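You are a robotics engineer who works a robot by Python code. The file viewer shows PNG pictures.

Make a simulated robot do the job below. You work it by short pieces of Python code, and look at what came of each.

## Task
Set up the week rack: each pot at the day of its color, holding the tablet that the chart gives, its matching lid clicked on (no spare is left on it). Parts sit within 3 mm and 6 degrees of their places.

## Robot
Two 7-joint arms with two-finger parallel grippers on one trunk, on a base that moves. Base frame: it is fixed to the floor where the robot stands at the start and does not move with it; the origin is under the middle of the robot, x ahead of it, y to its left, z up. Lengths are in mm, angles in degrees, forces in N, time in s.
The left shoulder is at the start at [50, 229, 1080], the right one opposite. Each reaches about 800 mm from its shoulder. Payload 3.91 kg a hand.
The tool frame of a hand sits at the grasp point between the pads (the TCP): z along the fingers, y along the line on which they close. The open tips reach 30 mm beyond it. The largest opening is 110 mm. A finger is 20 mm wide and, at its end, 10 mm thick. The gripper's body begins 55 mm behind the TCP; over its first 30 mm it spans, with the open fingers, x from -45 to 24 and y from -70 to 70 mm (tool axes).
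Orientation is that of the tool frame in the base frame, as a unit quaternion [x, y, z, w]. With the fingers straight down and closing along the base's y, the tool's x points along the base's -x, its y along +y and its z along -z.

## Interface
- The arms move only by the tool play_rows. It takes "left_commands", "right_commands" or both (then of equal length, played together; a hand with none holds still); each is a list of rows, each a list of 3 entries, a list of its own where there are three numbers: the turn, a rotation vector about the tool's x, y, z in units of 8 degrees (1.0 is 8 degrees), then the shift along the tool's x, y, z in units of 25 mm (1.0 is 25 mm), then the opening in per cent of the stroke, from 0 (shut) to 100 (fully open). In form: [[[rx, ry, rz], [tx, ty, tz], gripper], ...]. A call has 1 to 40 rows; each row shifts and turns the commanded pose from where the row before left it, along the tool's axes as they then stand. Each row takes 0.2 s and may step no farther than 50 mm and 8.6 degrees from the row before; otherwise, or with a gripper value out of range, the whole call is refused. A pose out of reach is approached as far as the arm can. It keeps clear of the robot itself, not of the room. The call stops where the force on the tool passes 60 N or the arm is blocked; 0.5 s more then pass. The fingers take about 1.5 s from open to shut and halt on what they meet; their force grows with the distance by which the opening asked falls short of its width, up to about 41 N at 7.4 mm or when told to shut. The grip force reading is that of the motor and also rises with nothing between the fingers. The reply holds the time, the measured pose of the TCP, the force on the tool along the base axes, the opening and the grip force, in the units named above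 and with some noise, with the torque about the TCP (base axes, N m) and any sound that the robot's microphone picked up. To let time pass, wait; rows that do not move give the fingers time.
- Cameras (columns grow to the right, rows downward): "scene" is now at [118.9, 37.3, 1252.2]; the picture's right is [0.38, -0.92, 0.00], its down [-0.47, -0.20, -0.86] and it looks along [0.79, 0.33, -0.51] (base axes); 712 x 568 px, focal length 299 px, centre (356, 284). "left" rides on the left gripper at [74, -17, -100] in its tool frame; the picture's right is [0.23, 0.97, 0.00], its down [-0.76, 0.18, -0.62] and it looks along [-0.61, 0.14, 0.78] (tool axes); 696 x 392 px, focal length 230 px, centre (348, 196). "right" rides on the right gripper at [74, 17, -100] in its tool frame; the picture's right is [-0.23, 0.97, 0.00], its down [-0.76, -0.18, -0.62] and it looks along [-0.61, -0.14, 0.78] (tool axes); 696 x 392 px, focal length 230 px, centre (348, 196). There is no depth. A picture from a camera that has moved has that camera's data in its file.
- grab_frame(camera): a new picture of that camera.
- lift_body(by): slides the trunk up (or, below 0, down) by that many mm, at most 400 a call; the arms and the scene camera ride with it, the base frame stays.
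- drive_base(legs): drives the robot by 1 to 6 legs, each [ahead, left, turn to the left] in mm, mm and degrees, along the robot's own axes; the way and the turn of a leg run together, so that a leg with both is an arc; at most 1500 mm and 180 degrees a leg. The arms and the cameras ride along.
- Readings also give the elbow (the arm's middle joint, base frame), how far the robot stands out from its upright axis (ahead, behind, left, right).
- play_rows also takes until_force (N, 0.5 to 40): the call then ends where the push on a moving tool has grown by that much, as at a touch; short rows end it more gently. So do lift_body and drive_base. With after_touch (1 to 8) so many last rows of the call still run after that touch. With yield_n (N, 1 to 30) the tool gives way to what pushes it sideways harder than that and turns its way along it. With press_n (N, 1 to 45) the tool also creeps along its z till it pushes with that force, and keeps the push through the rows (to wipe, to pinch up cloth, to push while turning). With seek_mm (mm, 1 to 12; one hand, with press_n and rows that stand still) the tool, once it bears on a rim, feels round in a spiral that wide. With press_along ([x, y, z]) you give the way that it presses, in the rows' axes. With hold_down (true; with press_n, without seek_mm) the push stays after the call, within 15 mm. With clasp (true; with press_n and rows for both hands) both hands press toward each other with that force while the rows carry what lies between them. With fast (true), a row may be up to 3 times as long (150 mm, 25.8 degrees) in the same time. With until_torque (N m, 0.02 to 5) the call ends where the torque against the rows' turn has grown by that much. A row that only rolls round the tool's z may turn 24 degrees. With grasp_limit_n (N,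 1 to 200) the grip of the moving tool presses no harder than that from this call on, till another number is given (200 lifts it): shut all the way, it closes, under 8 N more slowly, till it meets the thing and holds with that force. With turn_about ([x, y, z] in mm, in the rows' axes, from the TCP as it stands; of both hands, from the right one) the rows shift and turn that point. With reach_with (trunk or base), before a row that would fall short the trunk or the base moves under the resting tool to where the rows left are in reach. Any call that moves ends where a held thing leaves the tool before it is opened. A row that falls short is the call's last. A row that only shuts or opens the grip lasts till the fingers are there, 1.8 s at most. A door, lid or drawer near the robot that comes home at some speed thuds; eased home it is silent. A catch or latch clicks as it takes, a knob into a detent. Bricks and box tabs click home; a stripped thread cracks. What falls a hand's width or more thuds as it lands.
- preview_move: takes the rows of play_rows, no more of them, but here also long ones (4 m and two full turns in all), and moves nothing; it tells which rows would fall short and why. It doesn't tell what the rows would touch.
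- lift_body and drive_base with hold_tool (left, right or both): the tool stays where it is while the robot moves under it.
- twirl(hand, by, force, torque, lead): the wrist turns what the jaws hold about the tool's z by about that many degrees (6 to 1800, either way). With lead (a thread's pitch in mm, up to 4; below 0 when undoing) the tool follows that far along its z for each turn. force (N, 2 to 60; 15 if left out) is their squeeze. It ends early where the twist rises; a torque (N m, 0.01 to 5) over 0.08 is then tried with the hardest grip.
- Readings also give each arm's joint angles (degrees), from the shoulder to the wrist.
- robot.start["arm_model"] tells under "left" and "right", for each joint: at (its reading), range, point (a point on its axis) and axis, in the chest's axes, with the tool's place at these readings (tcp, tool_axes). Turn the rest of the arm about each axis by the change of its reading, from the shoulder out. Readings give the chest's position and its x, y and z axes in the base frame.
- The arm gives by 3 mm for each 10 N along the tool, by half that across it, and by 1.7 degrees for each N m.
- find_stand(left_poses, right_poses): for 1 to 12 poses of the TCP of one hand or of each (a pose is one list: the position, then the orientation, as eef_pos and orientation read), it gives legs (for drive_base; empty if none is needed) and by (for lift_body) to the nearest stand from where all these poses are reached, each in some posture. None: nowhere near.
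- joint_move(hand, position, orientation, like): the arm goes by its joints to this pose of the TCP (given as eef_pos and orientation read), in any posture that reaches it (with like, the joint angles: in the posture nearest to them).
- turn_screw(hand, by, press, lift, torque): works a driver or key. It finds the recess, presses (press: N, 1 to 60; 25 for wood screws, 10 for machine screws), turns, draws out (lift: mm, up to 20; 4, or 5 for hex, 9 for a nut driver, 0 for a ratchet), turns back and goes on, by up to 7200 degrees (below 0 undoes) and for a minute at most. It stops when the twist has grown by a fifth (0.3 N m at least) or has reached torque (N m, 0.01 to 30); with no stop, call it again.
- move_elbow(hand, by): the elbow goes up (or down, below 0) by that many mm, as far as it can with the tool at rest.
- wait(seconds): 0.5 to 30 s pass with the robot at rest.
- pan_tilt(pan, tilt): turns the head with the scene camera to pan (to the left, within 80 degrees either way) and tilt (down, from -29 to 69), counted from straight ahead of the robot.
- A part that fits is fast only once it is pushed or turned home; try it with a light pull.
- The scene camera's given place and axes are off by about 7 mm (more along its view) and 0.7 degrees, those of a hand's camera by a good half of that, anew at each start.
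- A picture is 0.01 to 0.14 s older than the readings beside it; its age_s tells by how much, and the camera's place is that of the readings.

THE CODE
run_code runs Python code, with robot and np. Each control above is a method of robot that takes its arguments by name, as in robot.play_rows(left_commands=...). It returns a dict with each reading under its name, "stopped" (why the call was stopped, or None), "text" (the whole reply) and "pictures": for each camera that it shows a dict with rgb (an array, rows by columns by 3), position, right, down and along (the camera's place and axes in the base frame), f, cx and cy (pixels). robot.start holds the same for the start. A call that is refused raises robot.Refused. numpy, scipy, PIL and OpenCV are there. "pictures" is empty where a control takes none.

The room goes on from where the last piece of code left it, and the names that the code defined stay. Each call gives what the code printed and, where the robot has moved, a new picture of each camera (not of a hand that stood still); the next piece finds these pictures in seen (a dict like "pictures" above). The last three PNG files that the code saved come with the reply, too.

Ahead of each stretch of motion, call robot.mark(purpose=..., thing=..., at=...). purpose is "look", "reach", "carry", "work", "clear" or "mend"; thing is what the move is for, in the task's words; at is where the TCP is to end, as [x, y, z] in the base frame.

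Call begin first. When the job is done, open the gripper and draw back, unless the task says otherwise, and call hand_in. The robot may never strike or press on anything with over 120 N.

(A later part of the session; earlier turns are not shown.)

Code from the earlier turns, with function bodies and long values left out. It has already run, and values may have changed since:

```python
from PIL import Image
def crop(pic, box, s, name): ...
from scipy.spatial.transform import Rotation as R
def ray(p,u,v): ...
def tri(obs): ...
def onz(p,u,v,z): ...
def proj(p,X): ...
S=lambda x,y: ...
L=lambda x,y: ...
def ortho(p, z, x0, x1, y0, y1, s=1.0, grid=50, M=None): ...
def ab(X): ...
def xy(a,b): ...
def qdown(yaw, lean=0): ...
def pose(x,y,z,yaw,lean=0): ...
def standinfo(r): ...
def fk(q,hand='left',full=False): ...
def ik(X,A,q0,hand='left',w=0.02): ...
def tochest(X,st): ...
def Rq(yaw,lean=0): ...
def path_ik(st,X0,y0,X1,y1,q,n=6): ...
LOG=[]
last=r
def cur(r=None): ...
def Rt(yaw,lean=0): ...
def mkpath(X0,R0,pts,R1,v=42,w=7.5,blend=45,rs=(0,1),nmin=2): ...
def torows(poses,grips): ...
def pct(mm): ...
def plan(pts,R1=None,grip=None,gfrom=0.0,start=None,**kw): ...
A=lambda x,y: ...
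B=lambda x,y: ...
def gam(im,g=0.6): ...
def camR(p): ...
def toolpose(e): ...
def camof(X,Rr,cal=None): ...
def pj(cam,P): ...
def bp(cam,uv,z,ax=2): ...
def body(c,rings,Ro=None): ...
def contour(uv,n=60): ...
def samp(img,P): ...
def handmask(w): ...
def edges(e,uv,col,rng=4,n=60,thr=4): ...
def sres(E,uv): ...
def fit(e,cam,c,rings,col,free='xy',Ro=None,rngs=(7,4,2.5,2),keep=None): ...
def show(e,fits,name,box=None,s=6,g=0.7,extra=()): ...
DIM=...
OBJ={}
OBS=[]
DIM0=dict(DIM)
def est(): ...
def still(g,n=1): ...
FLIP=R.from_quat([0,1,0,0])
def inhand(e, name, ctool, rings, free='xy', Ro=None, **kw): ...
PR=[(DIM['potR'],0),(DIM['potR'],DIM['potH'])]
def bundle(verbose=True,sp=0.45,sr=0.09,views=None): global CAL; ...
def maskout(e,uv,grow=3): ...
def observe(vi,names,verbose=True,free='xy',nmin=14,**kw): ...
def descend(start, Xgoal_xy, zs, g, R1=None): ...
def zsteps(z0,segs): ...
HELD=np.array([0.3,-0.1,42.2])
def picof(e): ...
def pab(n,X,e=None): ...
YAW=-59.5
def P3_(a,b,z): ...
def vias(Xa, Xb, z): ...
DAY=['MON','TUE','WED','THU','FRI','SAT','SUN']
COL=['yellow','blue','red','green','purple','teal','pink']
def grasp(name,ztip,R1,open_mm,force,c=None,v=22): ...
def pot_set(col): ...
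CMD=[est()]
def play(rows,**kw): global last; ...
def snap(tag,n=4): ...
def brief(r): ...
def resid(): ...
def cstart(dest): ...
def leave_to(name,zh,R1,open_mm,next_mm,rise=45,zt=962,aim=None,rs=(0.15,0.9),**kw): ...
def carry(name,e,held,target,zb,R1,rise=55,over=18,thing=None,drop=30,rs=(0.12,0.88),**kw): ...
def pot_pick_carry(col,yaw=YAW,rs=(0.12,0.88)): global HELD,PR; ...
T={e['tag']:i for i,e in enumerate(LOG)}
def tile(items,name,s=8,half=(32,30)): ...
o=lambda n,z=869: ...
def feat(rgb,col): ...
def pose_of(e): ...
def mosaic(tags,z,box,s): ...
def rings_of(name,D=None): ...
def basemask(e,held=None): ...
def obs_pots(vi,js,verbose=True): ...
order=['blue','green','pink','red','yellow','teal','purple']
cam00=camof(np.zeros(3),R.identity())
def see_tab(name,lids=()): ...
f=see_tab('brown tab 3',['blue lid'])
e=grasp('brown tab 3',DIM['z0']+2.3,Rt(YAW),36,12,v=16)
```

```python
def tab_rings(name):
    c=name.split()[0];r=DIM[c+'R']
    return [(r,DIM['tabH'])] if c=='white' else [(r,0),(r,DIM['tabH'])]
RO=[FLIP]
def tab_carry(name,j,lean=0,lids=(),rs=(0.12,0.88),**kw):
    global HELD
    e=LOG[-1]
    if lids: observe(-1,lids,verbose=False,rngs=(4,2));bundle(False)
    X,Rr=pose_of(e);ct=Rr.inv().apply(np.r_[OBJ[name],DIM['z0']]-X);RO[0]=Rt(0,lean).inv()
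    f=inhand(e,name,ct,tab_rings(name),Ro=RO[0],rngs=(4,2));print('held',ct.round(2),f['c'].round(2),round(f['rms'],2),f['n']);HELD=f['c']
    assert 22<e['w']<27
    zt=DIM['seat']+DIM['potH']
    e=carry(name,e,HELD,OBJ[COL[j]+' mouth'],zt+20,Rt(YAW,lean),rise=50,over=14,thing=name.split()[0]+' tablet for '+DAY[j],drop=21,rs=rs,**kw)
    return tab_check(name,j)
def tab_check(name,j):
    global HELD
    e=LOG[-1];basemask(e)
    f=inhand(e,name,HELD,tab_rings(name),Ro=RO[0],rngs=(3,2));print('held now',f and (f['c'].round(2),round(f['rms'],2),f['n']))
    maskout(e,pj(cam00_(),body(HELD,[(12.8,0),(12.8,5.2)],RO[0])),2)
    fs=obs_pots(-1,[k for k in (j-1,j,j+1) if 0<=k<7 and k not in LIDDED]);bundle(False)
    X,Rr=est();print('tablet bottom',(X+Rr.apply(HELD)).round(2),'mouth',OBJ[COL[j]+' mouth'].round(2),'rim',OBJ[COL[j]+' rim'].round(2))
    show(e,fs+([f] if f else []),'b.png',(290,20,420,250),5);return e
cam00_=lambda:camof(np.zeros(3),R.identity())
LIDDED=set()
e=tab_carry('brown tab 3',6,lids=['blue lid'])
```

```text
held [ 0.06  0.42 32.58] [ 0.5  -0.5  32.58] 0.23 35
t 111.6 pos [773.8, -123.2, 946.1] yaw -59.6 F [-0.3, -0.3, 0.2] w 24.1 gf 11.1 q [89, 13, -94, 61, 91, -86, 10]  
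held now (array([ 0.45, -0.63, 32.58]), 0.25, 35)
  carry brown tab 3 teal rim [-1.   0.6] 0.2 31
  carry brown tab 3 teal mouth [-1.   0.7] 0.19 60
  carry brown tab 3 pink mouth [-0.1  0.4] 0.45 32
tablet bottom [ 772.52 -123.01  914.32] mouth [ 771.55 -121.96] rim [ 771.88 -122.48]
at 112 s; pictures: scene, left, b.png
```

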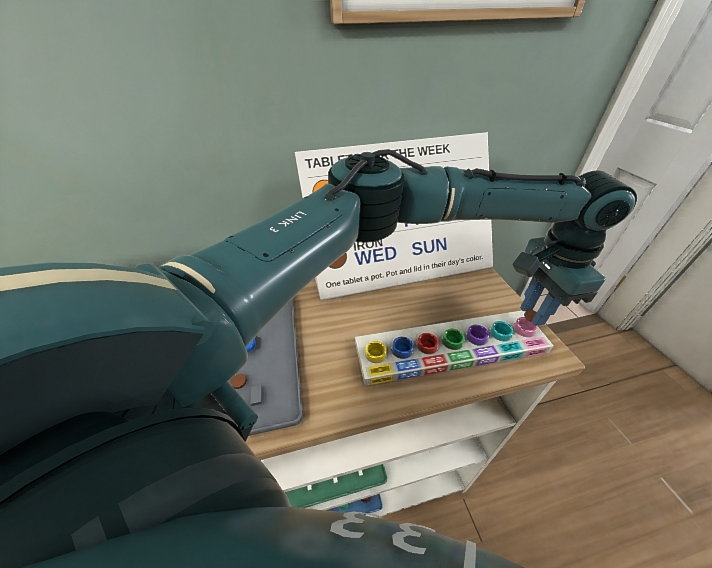

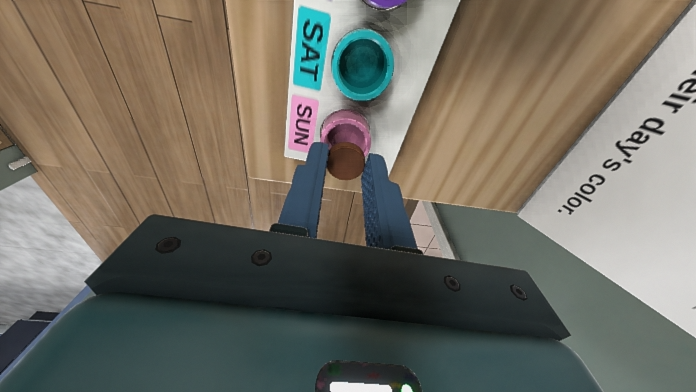

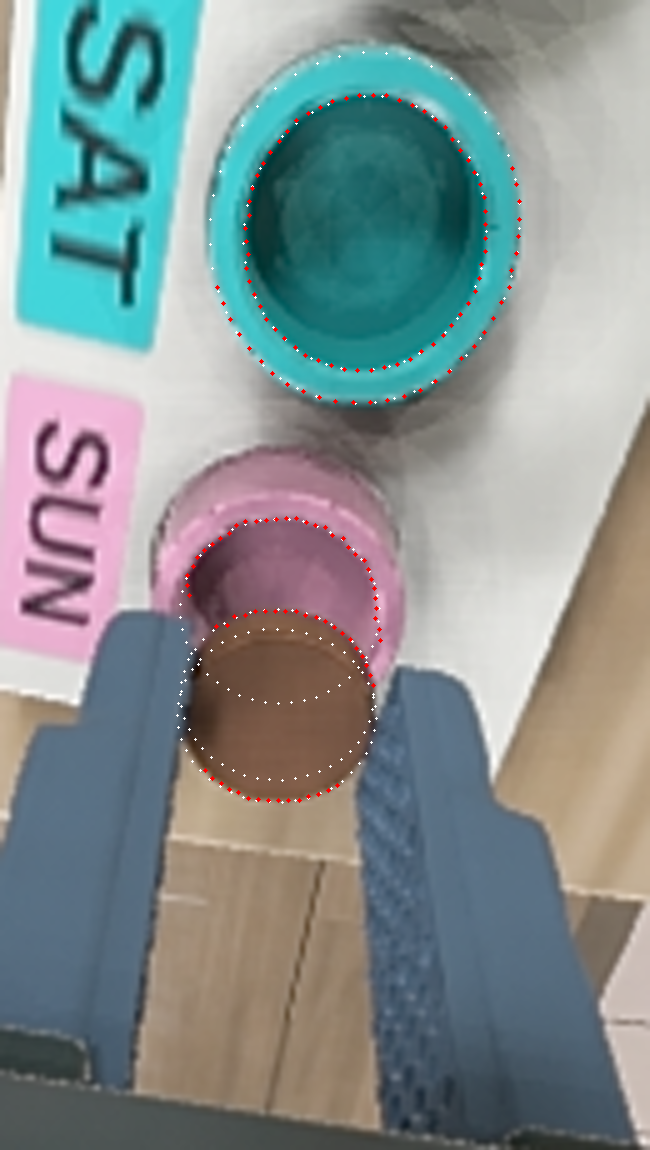

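```python
def potc(j): return .5*(OBJ[COL[j]+' mouth']+OBJ[COL[j]+' rim']) if any(o[1]==COL[j]+' rim' for o in OBS) else OBJ[COL[j]+' mouth']
def tab_drop(name,j,gap=1.2,lean=0):
    X,Rr=est();zt=DIM['seat']+DIM['potH'];off=Rr.apply(HELD);goal=potc(j)-off[:2]
    low=min(Rr.apply([x,0,30])[2] for x in (-10,10));zg=zt+gap-low
    d=X[2]-zg;zs=[zg+d*k for k in (.75,.42,.15,.03,0)]
    thing=name.split()[0]+' tablet for '+DAY[j]
    robot.mark(purpose='carry',thing=thing,at=[round(goal[0]),round(goal[1]),round(zg)])
    play(descend((X,Rr),goal,zs,0));e=snap('mouth '+name);basemask(e)
    maskout(e,pj(cam00_(),body(HELD,[(12.8,0),(12.8,5.2)],RO[0])),2)
    obs_pots(-1,[k for k in (j-1,j+1) if 0<=k<7],False);bundle(False)
    X,Rr=est();err=(X+Rr.apply(HELD))[:2]-potc(j);print('err',err.round(2),'tip gap %.1f'%(X[2]+low-zt))
    a=gam(e['pic']['rgb'],.8)[105:215,295:400]
    if np.linalg.norm(err)>1.1:
        crop(dict(rgb=a),(0,0,105,110),8,'c.png');return False
    robot.mark(purpose='clear',thing=thing,at=X.round().tolist())
    play(still(pct(33))+still(pct(33)));e=snap('dropped '+name)
    crop(dict(rgb=np.hstack([a,gam(e['pic']['rgb'],.6)[105:215,295:400]])),(0,0,210,110),6,'c.png');return True
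tab_drop('brown tab 3',6)
```

```text
t 112.6 pos [772.8, -122.4, 925.9] yaw -59.6 F [0.5, 0.4, 2.9] w 24.1 gf 10.8 q [87, 13, -94, 61, 90, -84, 10]  
err [0.33 0.33] tip gap 2.7
t 113.4 pos [773.0, -122.4, 925.8] yaw -59.6 F [1.1, 0.3, 4.5] w 32.6 gf 0.1 q [87, 13, -94, 61, 90, -84, 10]  
   left_mean force [0.19, 0.57, 3.69]
at 113 s; pictures: scene, left, c.png
```

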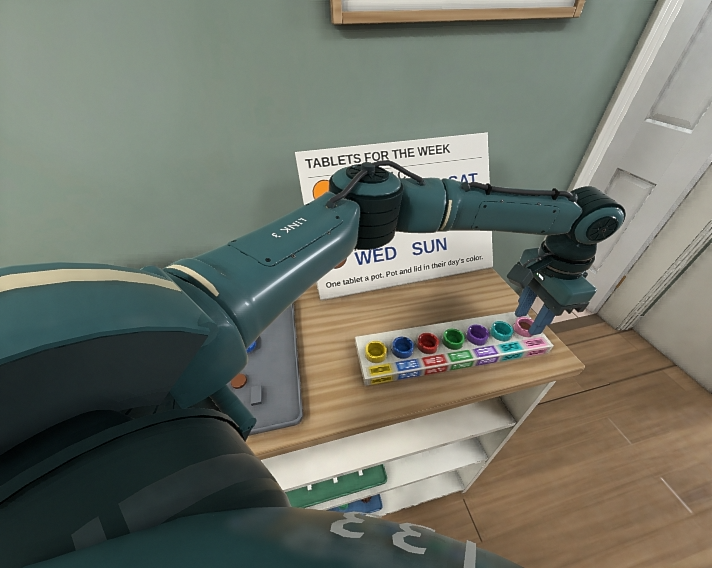

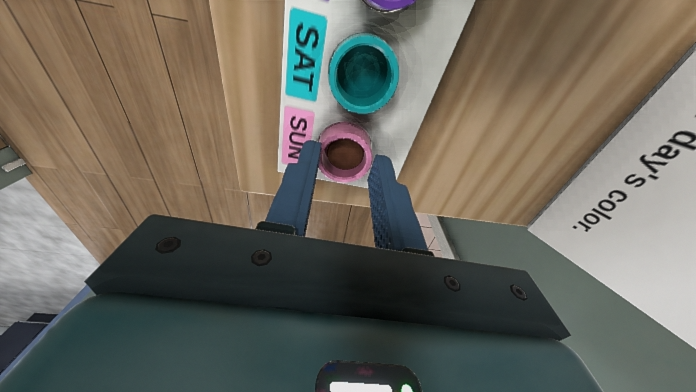

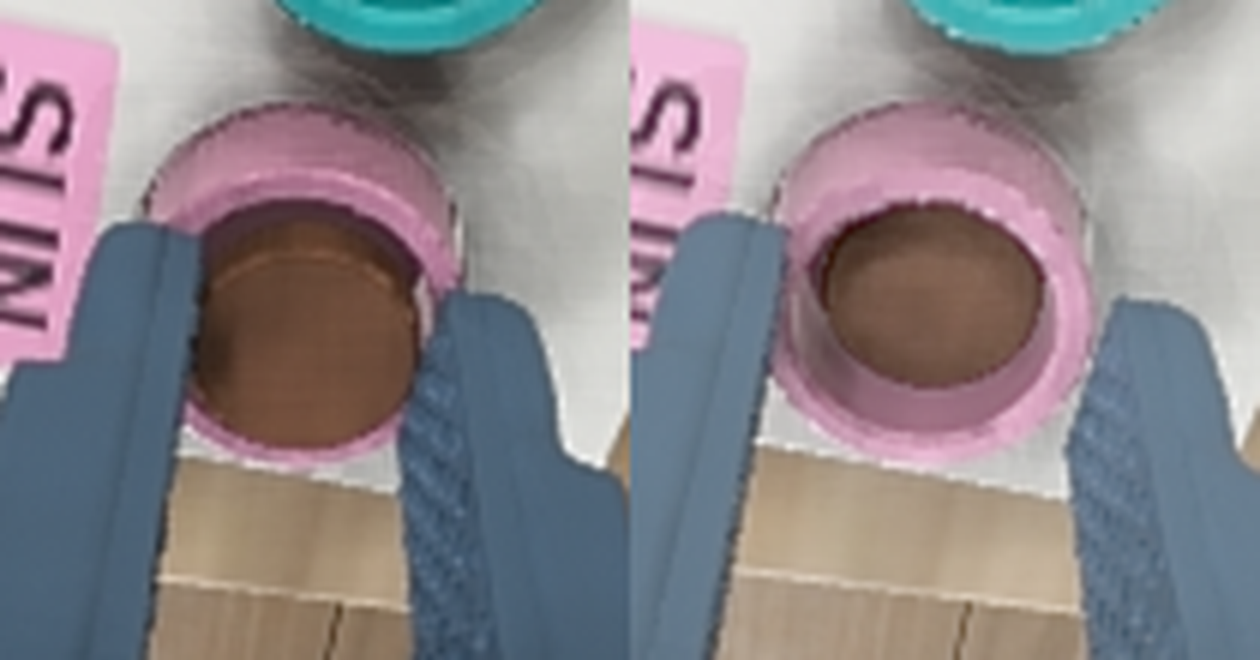

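```python
e=leave_to('orange tab 2',930,Rt(YAW),None,38,rise=35,zt=955)
f=see_tab('orange tab 2');show(e,[f],'a.png')
e=grasp('orange tab 2',DIM['z0']+3.1,Rt(YAW),36,12,v=16)
crop(dict(rgb=gam(e['pic']['rgb'],.7)),(290,110,410,220),6,'a.png')
e=tab_carry('orange tab 2',5)
```

```text
t 119.1 pos [519.8, 774.0, 930.0] yaw -59.6 F [-1.0, 0.3, -0.4] w 37.6 gf 0.0 q [97, 115, -99, 41, 90, -86, -111]  
orange tab 2 [520.4 773.4] [ 1.4 -0.6] dr 0.10 rms 0.38 60
t 121.4 pos [520.6, 773.5, 895.6] yaw -59.3 F [0.5, -0.5, 0.2] w 24.0 gf 9.3 q [103, 115, -107, 40, 91, -82, -111]  
   left_mean force [0.19, -0.08, -0.28]
  goal [520.4 773.4 898.1] got [519.7 773.4 896.6]
held [-0.38  0.46 31.64] [ 0.7  -0.38 31.64] 0.34 33
t 126.8 pos [747.3, -81.0, 943.6] yaw -59.3 F [0.9, -0.7, -0.7] w 23.9 gf 9.8 q [88, 23, -94, 77, 90, -86, 17]  
held now (array([ 1.53, -0.82, 31.64]), 0.21, 33)
  carry orange tab 2 purple rim [0.4 0.9] 0.21 32
  carry orange tab 2 purple mouth [0.4 1. ] 0.17 60
  carry orange tab 2 teal mouth [-0.8  1.4] 0.28 28
  carry orange tab 2 pink rim [0.5 0.3] 0.04 19
  carry orange tab 2 pink mouth [0.  0.5] 0.21 39
tablet bottom [746.83 -81.44 912.3 ] mouth [746.87 -81.02] rim [746.85 -81.04]
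at 127 s; pictures: scene, left, a.png, b.png
```

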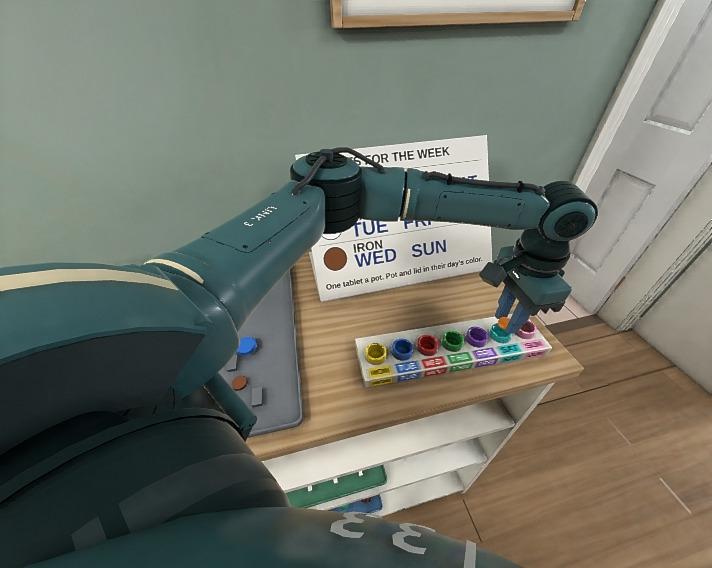

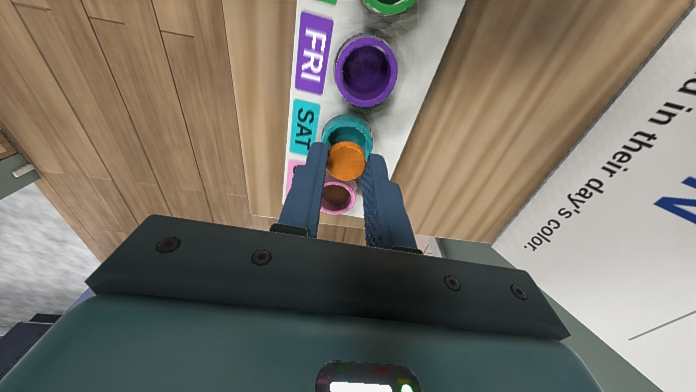

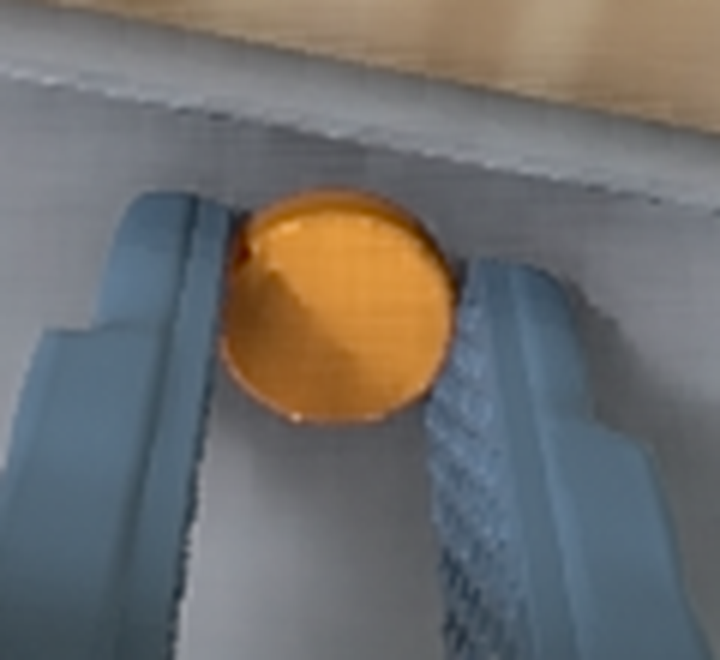

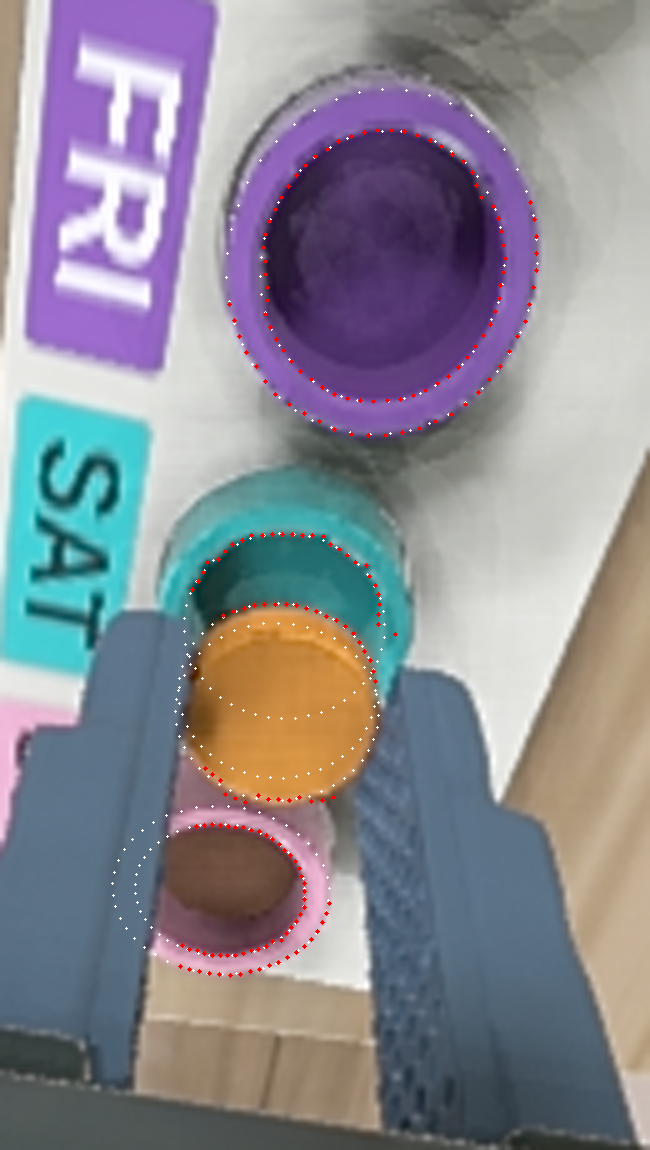

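```python
assert tab_drop('orange tab 2',5,gap=3.3)
e=leave_to('orange tab 1',930,Rt(YAW),None,38,rise=35,zt=955)
f=see_tab('orange tab 1',['teal lid','pink lid'])
e=grasp('orange tab 1',DIM['z0']+3.4,Rt(YAW),36,12,v=16)
crop(dict(rgb=gam(e['pic']['rgb'],.7)),(290,110,410,220),6,'a.png')
e=tab_carry('orange tab 1',3)
```

```text
t 127.9 pos [747.9, -79.6, 926.5] yaw -59.3 F [-0.4, -0.1, 0.1] w 23.9 gf 8.7 q [87, 23, -94, 77, 88, -84, 17]  
err [0.21 0.95] tip gap 3.6
t 128.7 pos [747.9, -79.7, 926.4] yaw -59.5 F [0.1, 0.7, -0.6] w 33.0 gf 0.0 q [87, 23, -94, 77, 88, -84, 16]  
   left_mean force [0.02, -0.21, -0.01]
t 133.6 pos [516.7, 664.6, 929.9] yaw -59.6 F [1.0, 0.1, -0.6] w 38.1 gf 0.1 q [91, 132, -97, 84, 90, -84, -86]  
  skip teal lid (11, 0.5, 0)
orange tab 1 [516.  664.1] [0.  0.1] dr 0.24 rms 0.20 60
t 135.9 pos [517.8, 664.0, 897.2] yaw -59.6 F [-0.4, 0.3, -0.7] w 23.8 gf 11.0 q [94, 132, -103, 83, 89, -80, -86]  
   left_mean force [0.08, 0.14, -0.13]
  goal [516.  664.1 898.4] got [517.6 663.6 897.2]
held [ 1.45 -1.28 32.19] [ 0.54 -0.36 32.19] 0.16 31
t 140.4 pos [700.9, -0.7, 947.0] yaw -59.5 F [0.5, -0.1, 1.1] w 23.8 gf 10.8 q [89, 40, -93, 102, 88, -86, 24]  
held now (array([ 1.58, -0.68, 32.19]), 0.37, 32)
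  carry orange tab 1 red rim [-0.2 -0.1] 0.17 32
  carry orange tab 1 red mouth [-0.4  0.1] 0.21 60
  carry orange tab 1 green mouth [ 0.5 -0.7] 0.13 27
  carry orange tab 1 purple rim [ 1.  -0.7] 0.15 19
  carry orange tab 1 purple mouth [ 0.7 -0.3] 0.15 40
tablet bottom [699.44   0.31 914.81] mouth [700.26  -0.85] rim [700.21  -0.88]
at 140 s; pictures: scene, left, c.png, a.png, b.png
```

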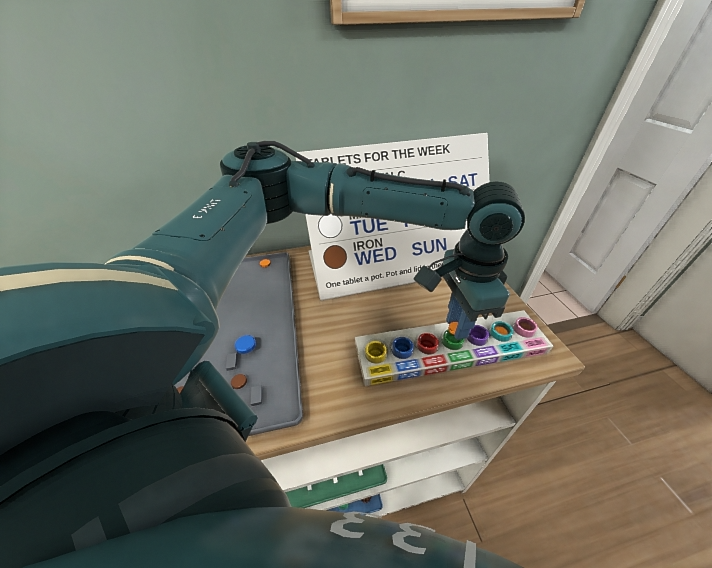

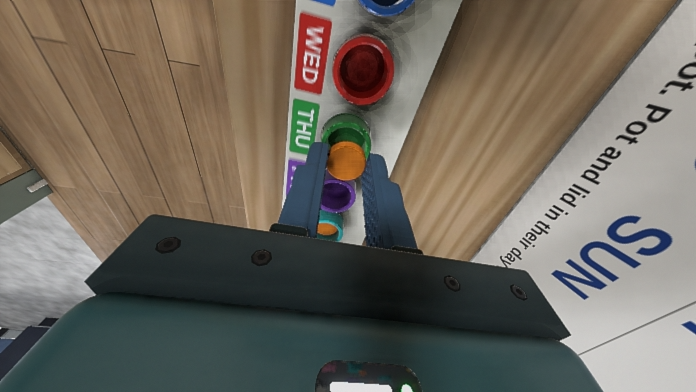

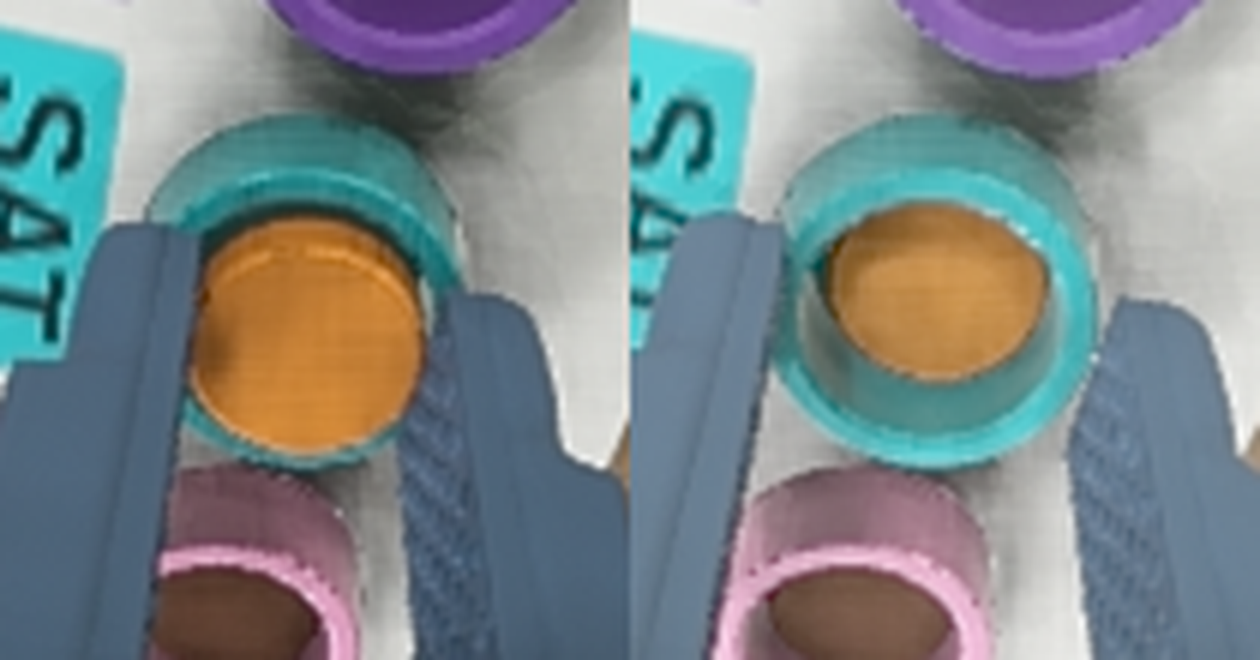

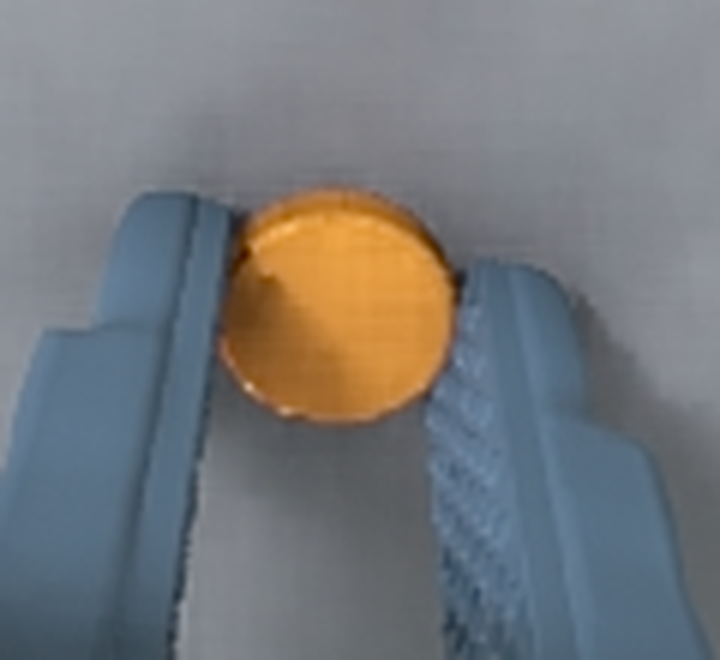

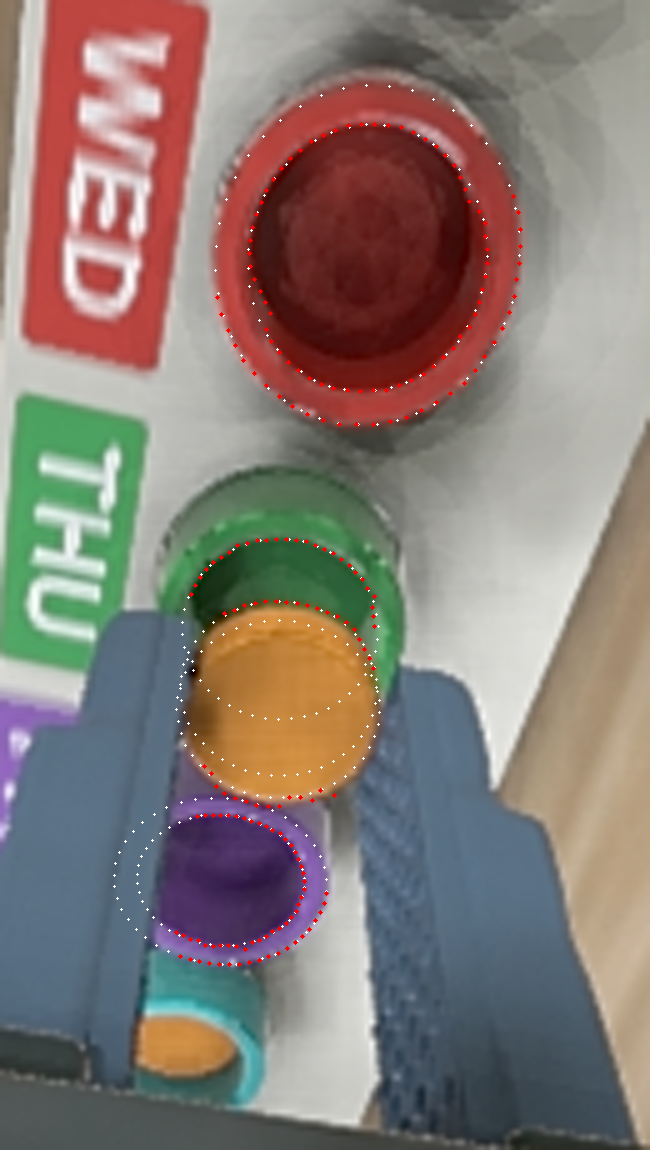

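```python
assert tab_drop('orange tab 1',3,gap=3.3)
VIA=[None]
def vias(Xa,Xb,z):
    if VIA[0] is not None: return [P3_(*VIA[0],z)]
    (a0,b0),(a1,b1)=ab(Xa),ab(Xb)
    if (b0+110)*(b1+110)<0:
        a=a0+(a1-a0)*(-110-b0)/(b1-b0)
        if a>695: return [P3_(690,-100,z)]
    return []
VIA[0]=(715,-45)
e=leave_to('orange tab 3',930,Rt(30.5,7),None,38,rise=35,zt=955,rs=(0.12,0.75),blend=70)
f=see_tab('orange tab 3');show(e,[f],'a.png')
```

```text
t 141.6 pos [701.1, -1.1, 927.9] yaw -59.5 F [0.0, 0.5, 1.7] w 23.8 gf 10.7 q [86, 40, -94, 101, 86, -84, 24]  
err [0.35 0.25] tip gap 3.3
t 142.4 pos [701.0, -1.1, 927.9] yaw -59.5 F [0.1, -0.1, 0.6] w 33.3 gf 0.0 q [86, 40, -94, 101, 86, -84, 24]  
   left_mean force [-0.15, -0.19, 0.56]
t 147.3 pos [802.3, 461.3, 927.8] yaw 30.2 F [-0.5, -0.7, 0.0] w 37.7 gf 0.1 q [84, 88, -92, 79, 86, -77, 44]  
orange tab 3 [801.3 461.8] [-0.7  1.8] dr 0.26 rms 0.22 60
at 147 s; pictures: scene, left, c.png, a.png
```

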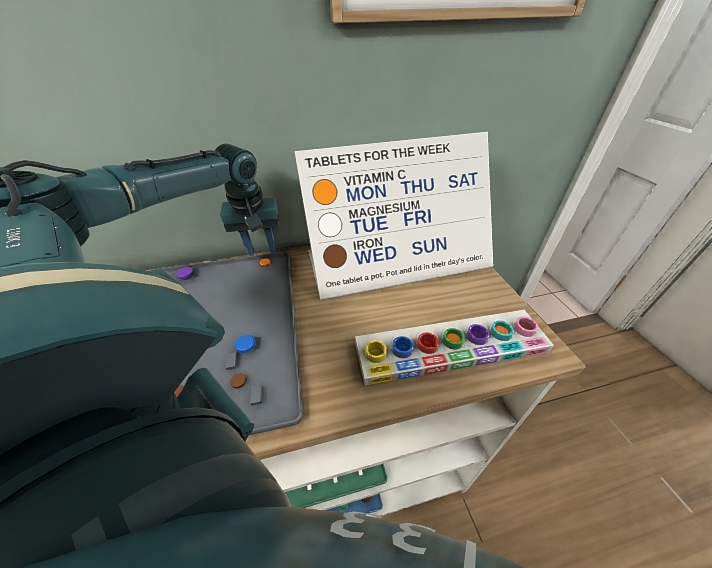

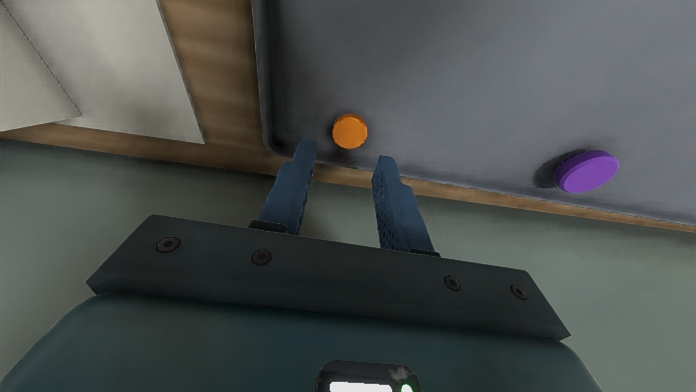

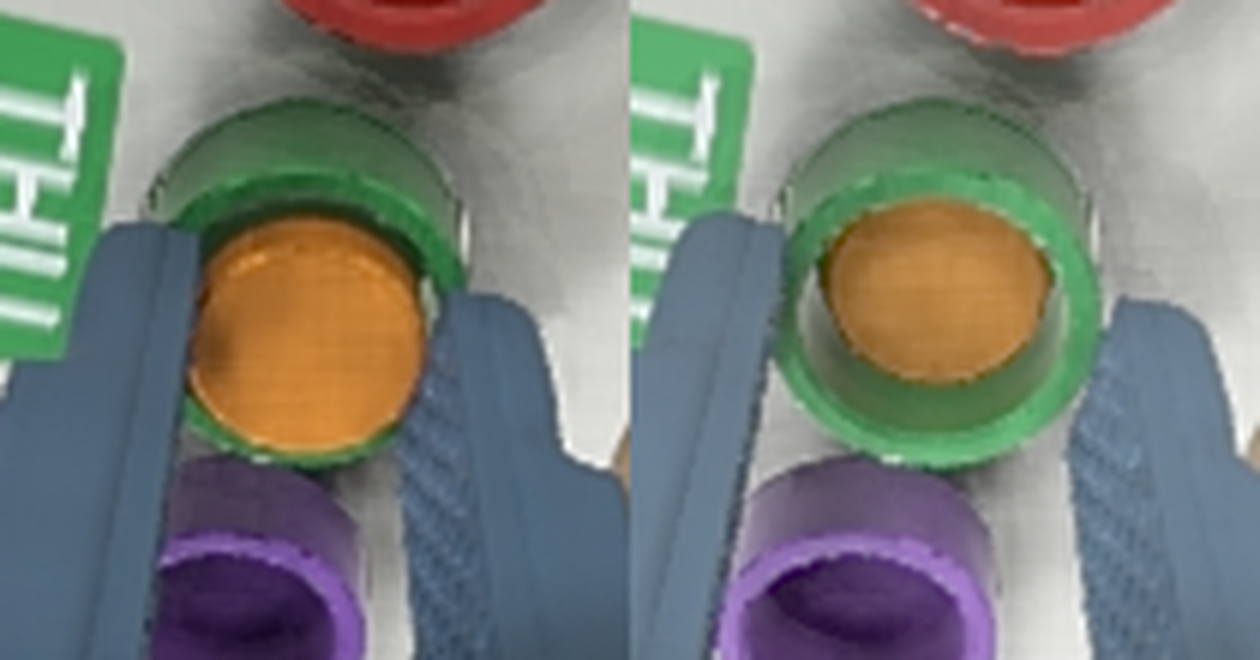

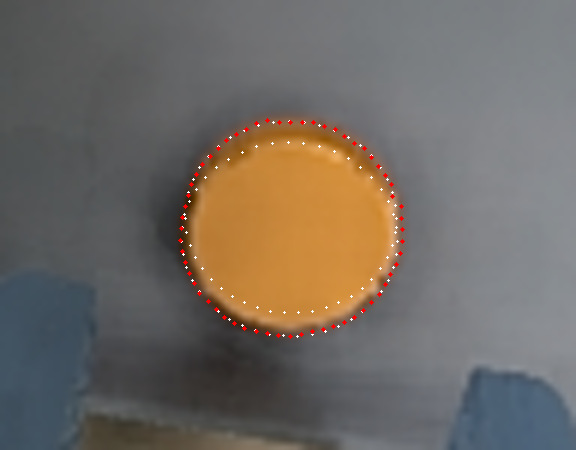

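```python
e=grasp('orange tab 3',DIM['z0']+3.7,Rt(30.5,7),36,12,v=16)
crop(dict(rgb=gam(e['pic']['rgb'],.7)),(290,110,410,220),6,'a.png')
e=tab_carry('orange tab 3',0,lean=7,lids=['purple lid'],rs=(0.3,0.9),blend=60)
VIA[0]=None
```

```text
t 149.2 pos [799.0, 459.2, 898.8] yaw 30.7 F [0.2, -0.2, 0.7] w 23.8 gf 9.0 q [81, 88, -94, 79, 87, -72, 45]  
   left_mean force [0.23, 0.04, 0.06]
  goal [798.1 460.  898.4] got [798.8 459.8 899.2]
held [ 0.47  0.72 33.39] [ 0.56 -0.19 33.39] 0.63 32
t 154.2 pos [627.0, 126.6, 946.4] yaw -59.7 F [0.4, -0.4, -0.3] w 23.8 gf 8.9 q [88, 72, -94, 133, 83, -80, 24]  
held now (array([ 1.25, -0.35, 33.39]), 0.54, 36)
  carry orange tab 3 yellow mouth [-0.2  0.3] 0.14 31
  carry orange tab 3 blue rim [ 0.5 -1.5] 0.07 19
  carry orange tab 3 blue mouth [ 0.9 -1.7] 0.49 29
tablet bottom [628.4  122.61 913.04] mouth [628.34 122.03] rim [628.56 120.91]
at 154 s; pictures: scene, left, a.png, b.png
```

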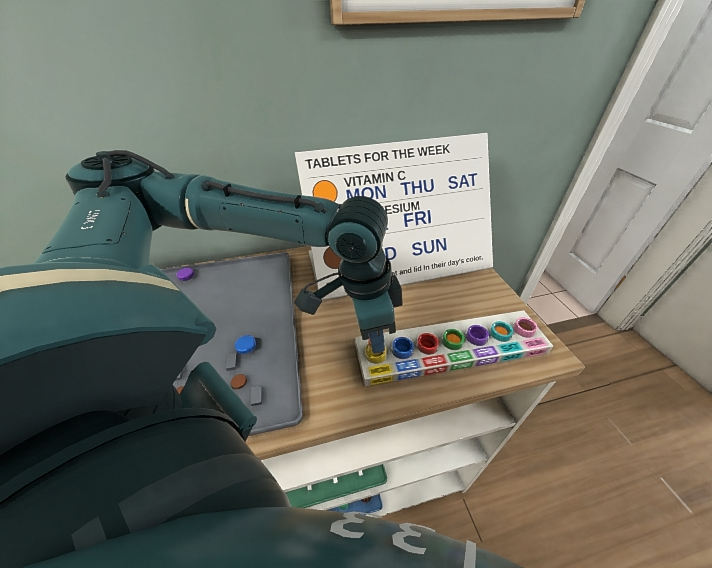

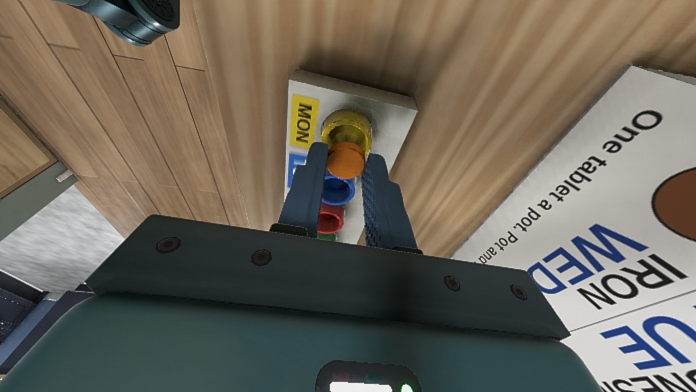

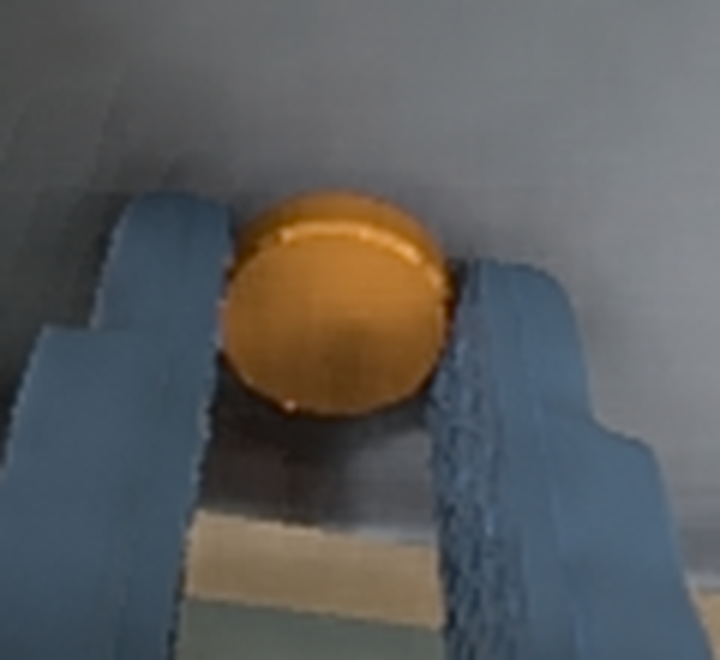

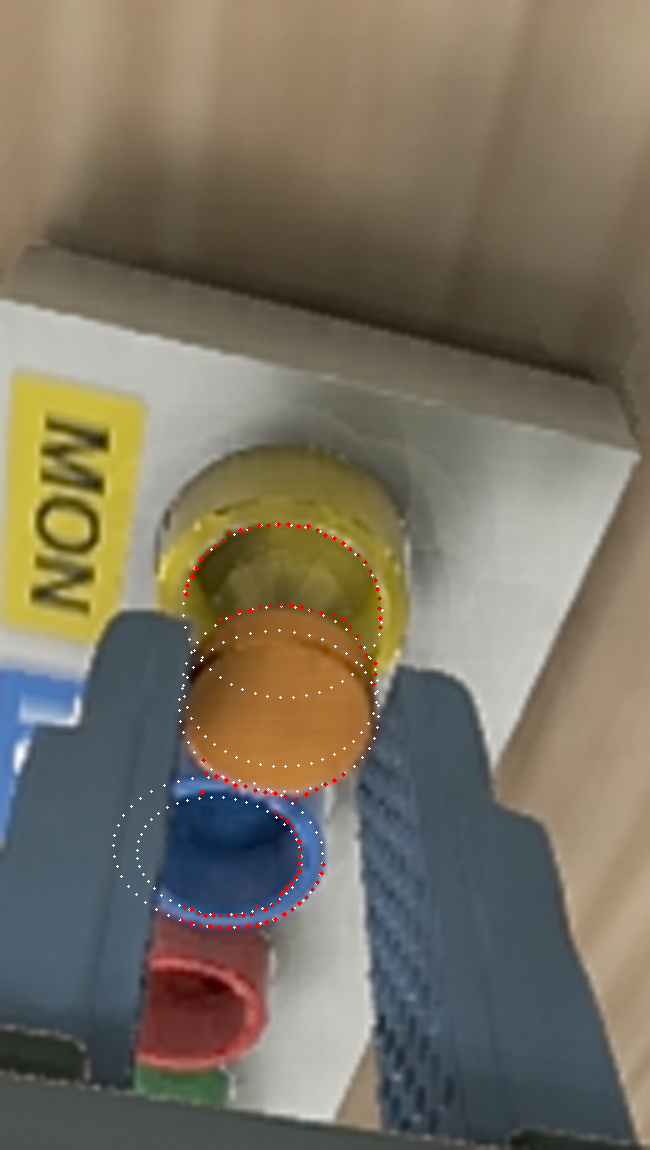

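```python
_potc=potc
def potc(j):
    c=_potc(j);h=OBJ['hole %d'%j];d=c-h;n=np.linalg.norm(d)
    return h+d*min(1,.85/max(n,1e-6))
assert tab_drop('orange tab 3',0,gap=2.9,lean=7)
e=leave_to('white tab 2',930,Rt(YAW),None,38,rise=35,zt=955)
f=see_tab('white tab 2',['pink lid','red lid','green lid']);show(e,[f],'a.png')
```

```text
t 155.3 pos [628.1, 126.0, 927.4] yaw -59.7 F [-0.7, 0.3, -0.8] w 23.8 gf 9.6 q [86, 71, -96, 132, 80, -77, 24]  
err [ 0.67 -0.14] tip gap 3.2
t 156.1 pos [628.1, 126.0, 927.3] yaw -59.7 F [-0.2, 0.0, 0.0] w 32.8 gf 0.0 q [86, 71, -96, 132, 80, -77, 24]  
   left_mean force [0.09, 0.11, -0.36]
left hand would fall short: row 5, 6, 7, 8, 9, 10, 11 (row 5: joint 4 at its end (1 is at the shoulder); short by 43.0 mm and 1.0 degrees; another posture of the arm reaches the last pose; with reach_with the robot looks for a place from which the rows are in reach)
  skip pink lid None
  skip red lid None
  skip green lid None
Traceback (most recent call last):
  File "code49", line 8, in <module>
    f=see_tab('white tab 2',['pink lid','red lid','green lid']);show(e,[f],'a.png')
  File "code42", line 7, in see_tab
    print(name,f['c'][:2].round(1),(f['c'][:2]-OBJ[name]).round(1),'dr %.2f rms %.2f'%(f['dr'],f['rms']),f['n'])
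               ~^^^^^
TypeError: 'NoneType' object is not subscriptable
at 156 s; pictures: scene, left, c.png
```

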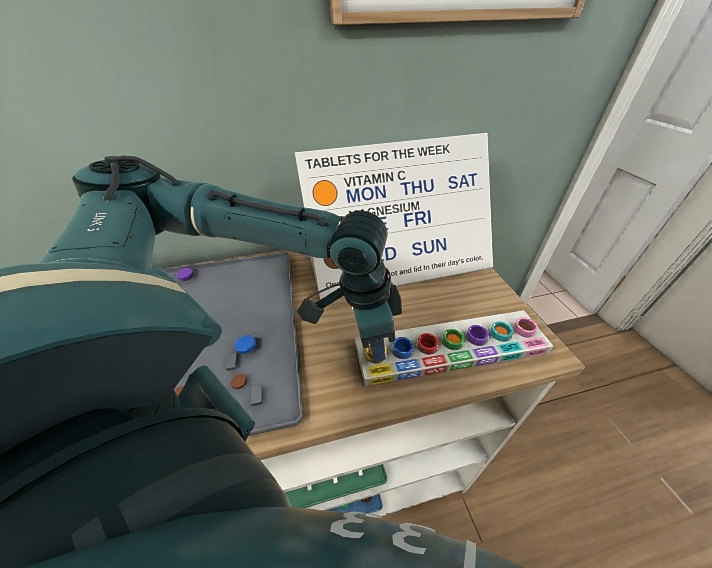

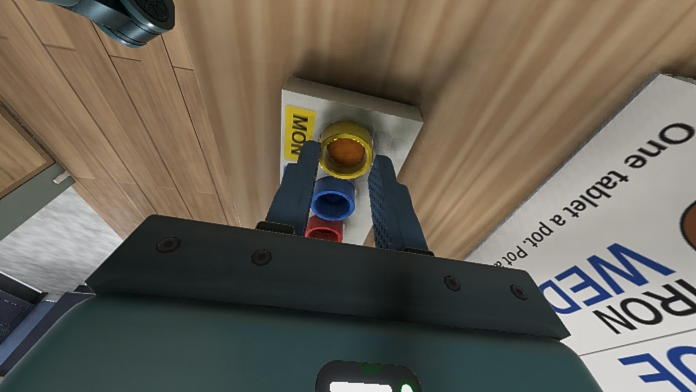

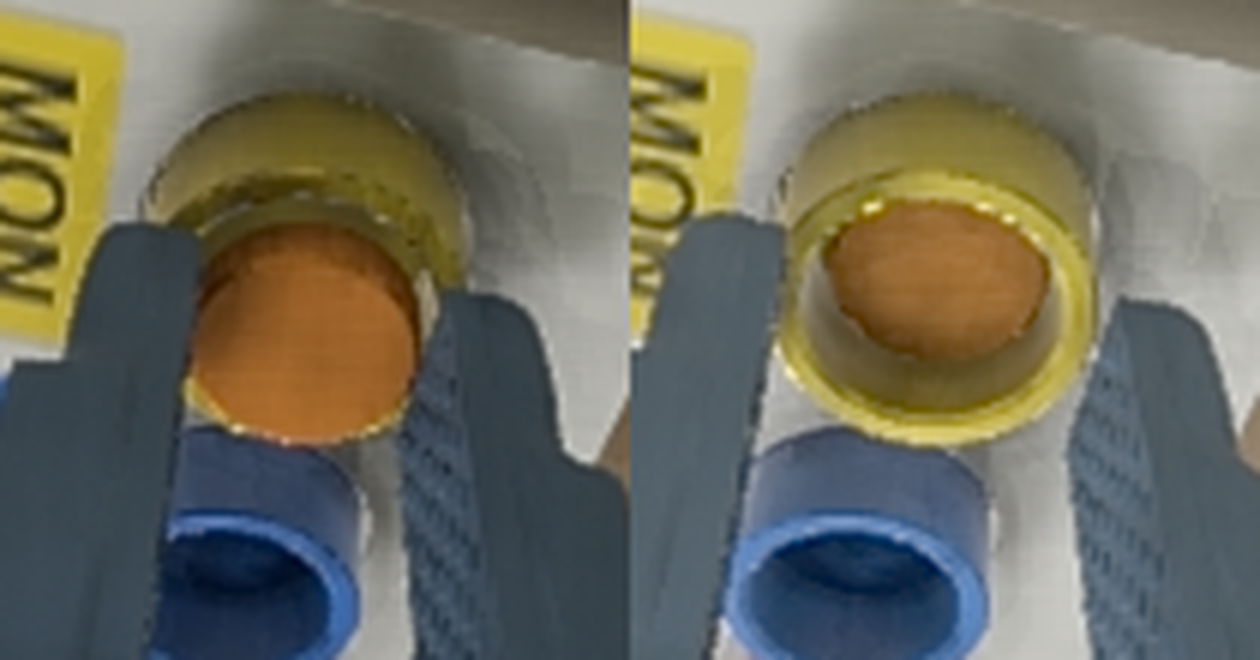

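```python
qn=np.array(last['left_joint angles']);cp=last['chest position']
for zc in (1240,1278):
    st=(cp[0],cp[1],-21.9,zc);X=est()[0]+[0,0,zc-cp[2]]
    hub=P3_(670,-20,955);qh,er=path_ik(st,X,YAW,hub,YAW,qn);print(zc,'hub',qh.round(),round(er,1))
    for n,yaw in (('white tab 2',YAW),('white tab 1',30.5),('brown tab 1',-85),('red lid',30.5),('red lid',YAW),('yellow lid',YAW),('pink lid',YAW),('purple lid',30.5),('blue lid',YAW),('hole 6',YAW)):
        q,er=path_ik(st,hub,YAW,np.r_[OBJ[n],945],yaw,qh);q2,er2=path_ik(st,np.r_[OBJ[n],945],yaw,np.r_[OBJ[n],898 if n[0]!='h' else 928],yaw,q,2)
        el=R.from_euler('z',-21.9,degrees=True).apply(fk(q2,full=True)[2][3])+[cp[0],cp[1],zc]
        print('  ',n,q.round(),round(er,1),q2.round(),round(er2,1),ab(el).round(),round(el[2]))
```

```text
1240 hub [  79.  111. -104.  133.   76.  -70.  -13.] 0.0
   white tab 2 [  56.  144. -114.  121.   96.  -39.  -70.] 0.1 [  60.  137. -122.  117.   89.  -33.  -64.] 0.0 [476. 287.] 1340
   white tab 1 [  48.  144. -120.  141.   72.  -29.   48.] 15.6 [  64.  142. -133.  140.   50.  -38.   62.] 0.0 [446. 296.] 1331
   brown tab 1 [  74.  117. -109.  141.   71.  -65.  -37.] 12.8 [  73.  111. -119.  139.   56.  -58.  -27.] 0.0 [590. 252.] 1258
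   red lid [  37.  144. -130.  123.  130.  -13.  -20.] 0.4 [  41.  134. -136.  119.  130.   -5.  -18.] 0.0 [509. 256.] 1386
   red lid [  37.  144. -130.  123.  130.  -13. -110.] 0.5 [  41.  134. -136.  119.  130.   -5. -108.] 0.0 [509. 256.] 1386
   yellow lid [  60.  144. -121.   97.  117.  -42. -104.] 0.1 [  66.  139. -128.   94.  115.  -38. -103.] 0.0 [458. 297.] 1321
   pink lid [  77.  141. -110.  110.   90.  -60.  -70.] 0.0 [  81.  138. -119.  107.   86.  -55.  -69.] 0.0 [460. 307.] 1263
   purple lid [  84.   99. -108.   64.  102.  -69.   15.] 0.0 [  81.   94. -117.   59.  111.  -60.   11.] 0.0 [656. 189.] 1232
   blue lid [  78.  113. -106.  132.   75.  -67.  -17.] 0.0 [  76.  108. -113.  127.   69.  -58.  -13.] 0.0 [607. 240.] 1251
   hole 6 [ 81.  12. -94.  57.  86. -80.   9.] 0.1 [ 79.  11. -95.  56.  85. -78.   8.] 0.0 [ 619. -220.] 1181
1278 hub [  75.  107. -108.  130.   71.  -62.  -10.] 0.0
   white tab 2 [  67.  142. -121.  118.   86.  -42.  -66.] 0.0 [  73.  137. -130.  113.   80.  -38.  -62.] 0.0 [464. 303.] 1328
   white tab 1 [  64.  144. -131.  141.   54.  -40.   58.] 1.1 [  75.  140. -142.  135.   45.  -41.   63.] 0.0 [443. 307.] 1323
   brown tab 1 [  68.  112. -114.  141.   58.  -57.  -27.] 0.0 [  67.  104. -122.  134.   50.  -50.  -19.] 0.0 [622. 227.] 1291
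   red lid [  51.  144. -135.  119.  100.  -17.    6.] 0.1 [  56.  136. -143.  114.   87.  -11.   20.] 0.1 [481. 285.] 1382
   red lid [  51.  144. -135.  119.   99.  -17.  -84.] 0.2 [  57.  136. -143.  114.   87.  -11.  -70.] 0.1 [480. 285.] 1382
   yellow lid [  72.  144. -124.   94.  107.  -45.  -99.] 0.1 [  78.  140. -132.   90.  104.  -41.  -98.] 0.0 [444. 308.] 1311
   pink lid [  73.  135. -117.  107.   91.  -49.  -69.] 0.0 [  78.  130. -127.  103.   88.  -43.  -67.] 0.0 [497. 297.] 1306
   purple lid [  80.   95. -114.   60.  109.  -62.   12.] 0.0 [  73.   88. -121.   54.  123.  -53.    6.] 0.0 [671. 166.] 1261
   blue lid [  74.  108. -110.  128.   70.  -59.  -13.] 0.0 [  71.  102. -117.  123.   65.  -51.   -9.] 0.0 [629. 220.] 1284
   hole 6 [ 77.  10. -96.  53.  84. -76.   7.] 0.1 [ 76.   9. -96.  51.  84. -75.   6.] 0.0 [ 608. -223.] 1199
at 156 s; pictures: none, as the robot has not moved
```

```python
robot.mark(purpose='clear',thing='yellow pot at MON',at=[628,126,1045])
z_before=pose_of(LOG[-1])[0][2]
last=robot.lift_body(by=119);brief(last);print(last['trunk travel left (down, up)'],last['chest position'])
e=snap('raised');Xn=toolpose(e)[0]
CMD[0]=(CMD[0][0]+[0,0,Xn[2]-z_before],CMD[0][1]);e['cmd']=CMD[0];print((Xn-CMD[0][0]).round(1))
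Image.fromarray(e['pic']['rgb'].astype(np.uint8)).crop((250,0,500,240)).resize((1000,960),Image.LANCZOS).save('c.png')
def go(name,pts,R1,next_mm,rs=(0.1,0.85),**kw):
    X,Rr=cstart(pts[-1]);rows,poses=plan(pts,R1,grip=pct(next_mm),gfrom=.3,start=(X,Rr),rs=rs,**kw)
    pv=robot.preview_move(left_commands=rows)['text']
    if not pv.startswith('every row'): print(pv);return None
    robot.mark(purpose='reach',thing=name,at=[round(pts[-1][0]),round(pts[-1][1]),round(pts[-1][2]-32)])
    play(rows);return snap('hover '+name)
n='white tab 2'
e=go(n,[P3_(690,-10,985),np.r_[OBJ[n],950],np.r_[OBJ[n],930]],Rt(YAW),38,blend=90)
assert e
f=see_tab(n,['pink lid','red lid','green lid']);show(e,[f],'a.png')
```

```text
t 158.1 pos [629.0, 123.1, 1046.5] yaw -59.7 F [-1.2, -0.6, 0.2] w 32.8 gf 0.1 q [86, 71, -96, 132, 80, -77, 25]  
[-499.0, 4.0] [214.0, 22.4, 1281.2]
[2.2 0.4 0.3]
t 161.5 pos [413.5, 531.6, 930.7] yaw -59.6 F [0.3, -0.3, 0.5] w 37.8 gf 0.0 q [55, 134, -123, 116, 92, -28, -65]  
  skip green lid None
white tab 2 [412.1 529.2] [-0.7 -0.2] dr -0.14 rms 0.18 60
at 161 s; pictures: scene, right, left, c.png, a.png
```

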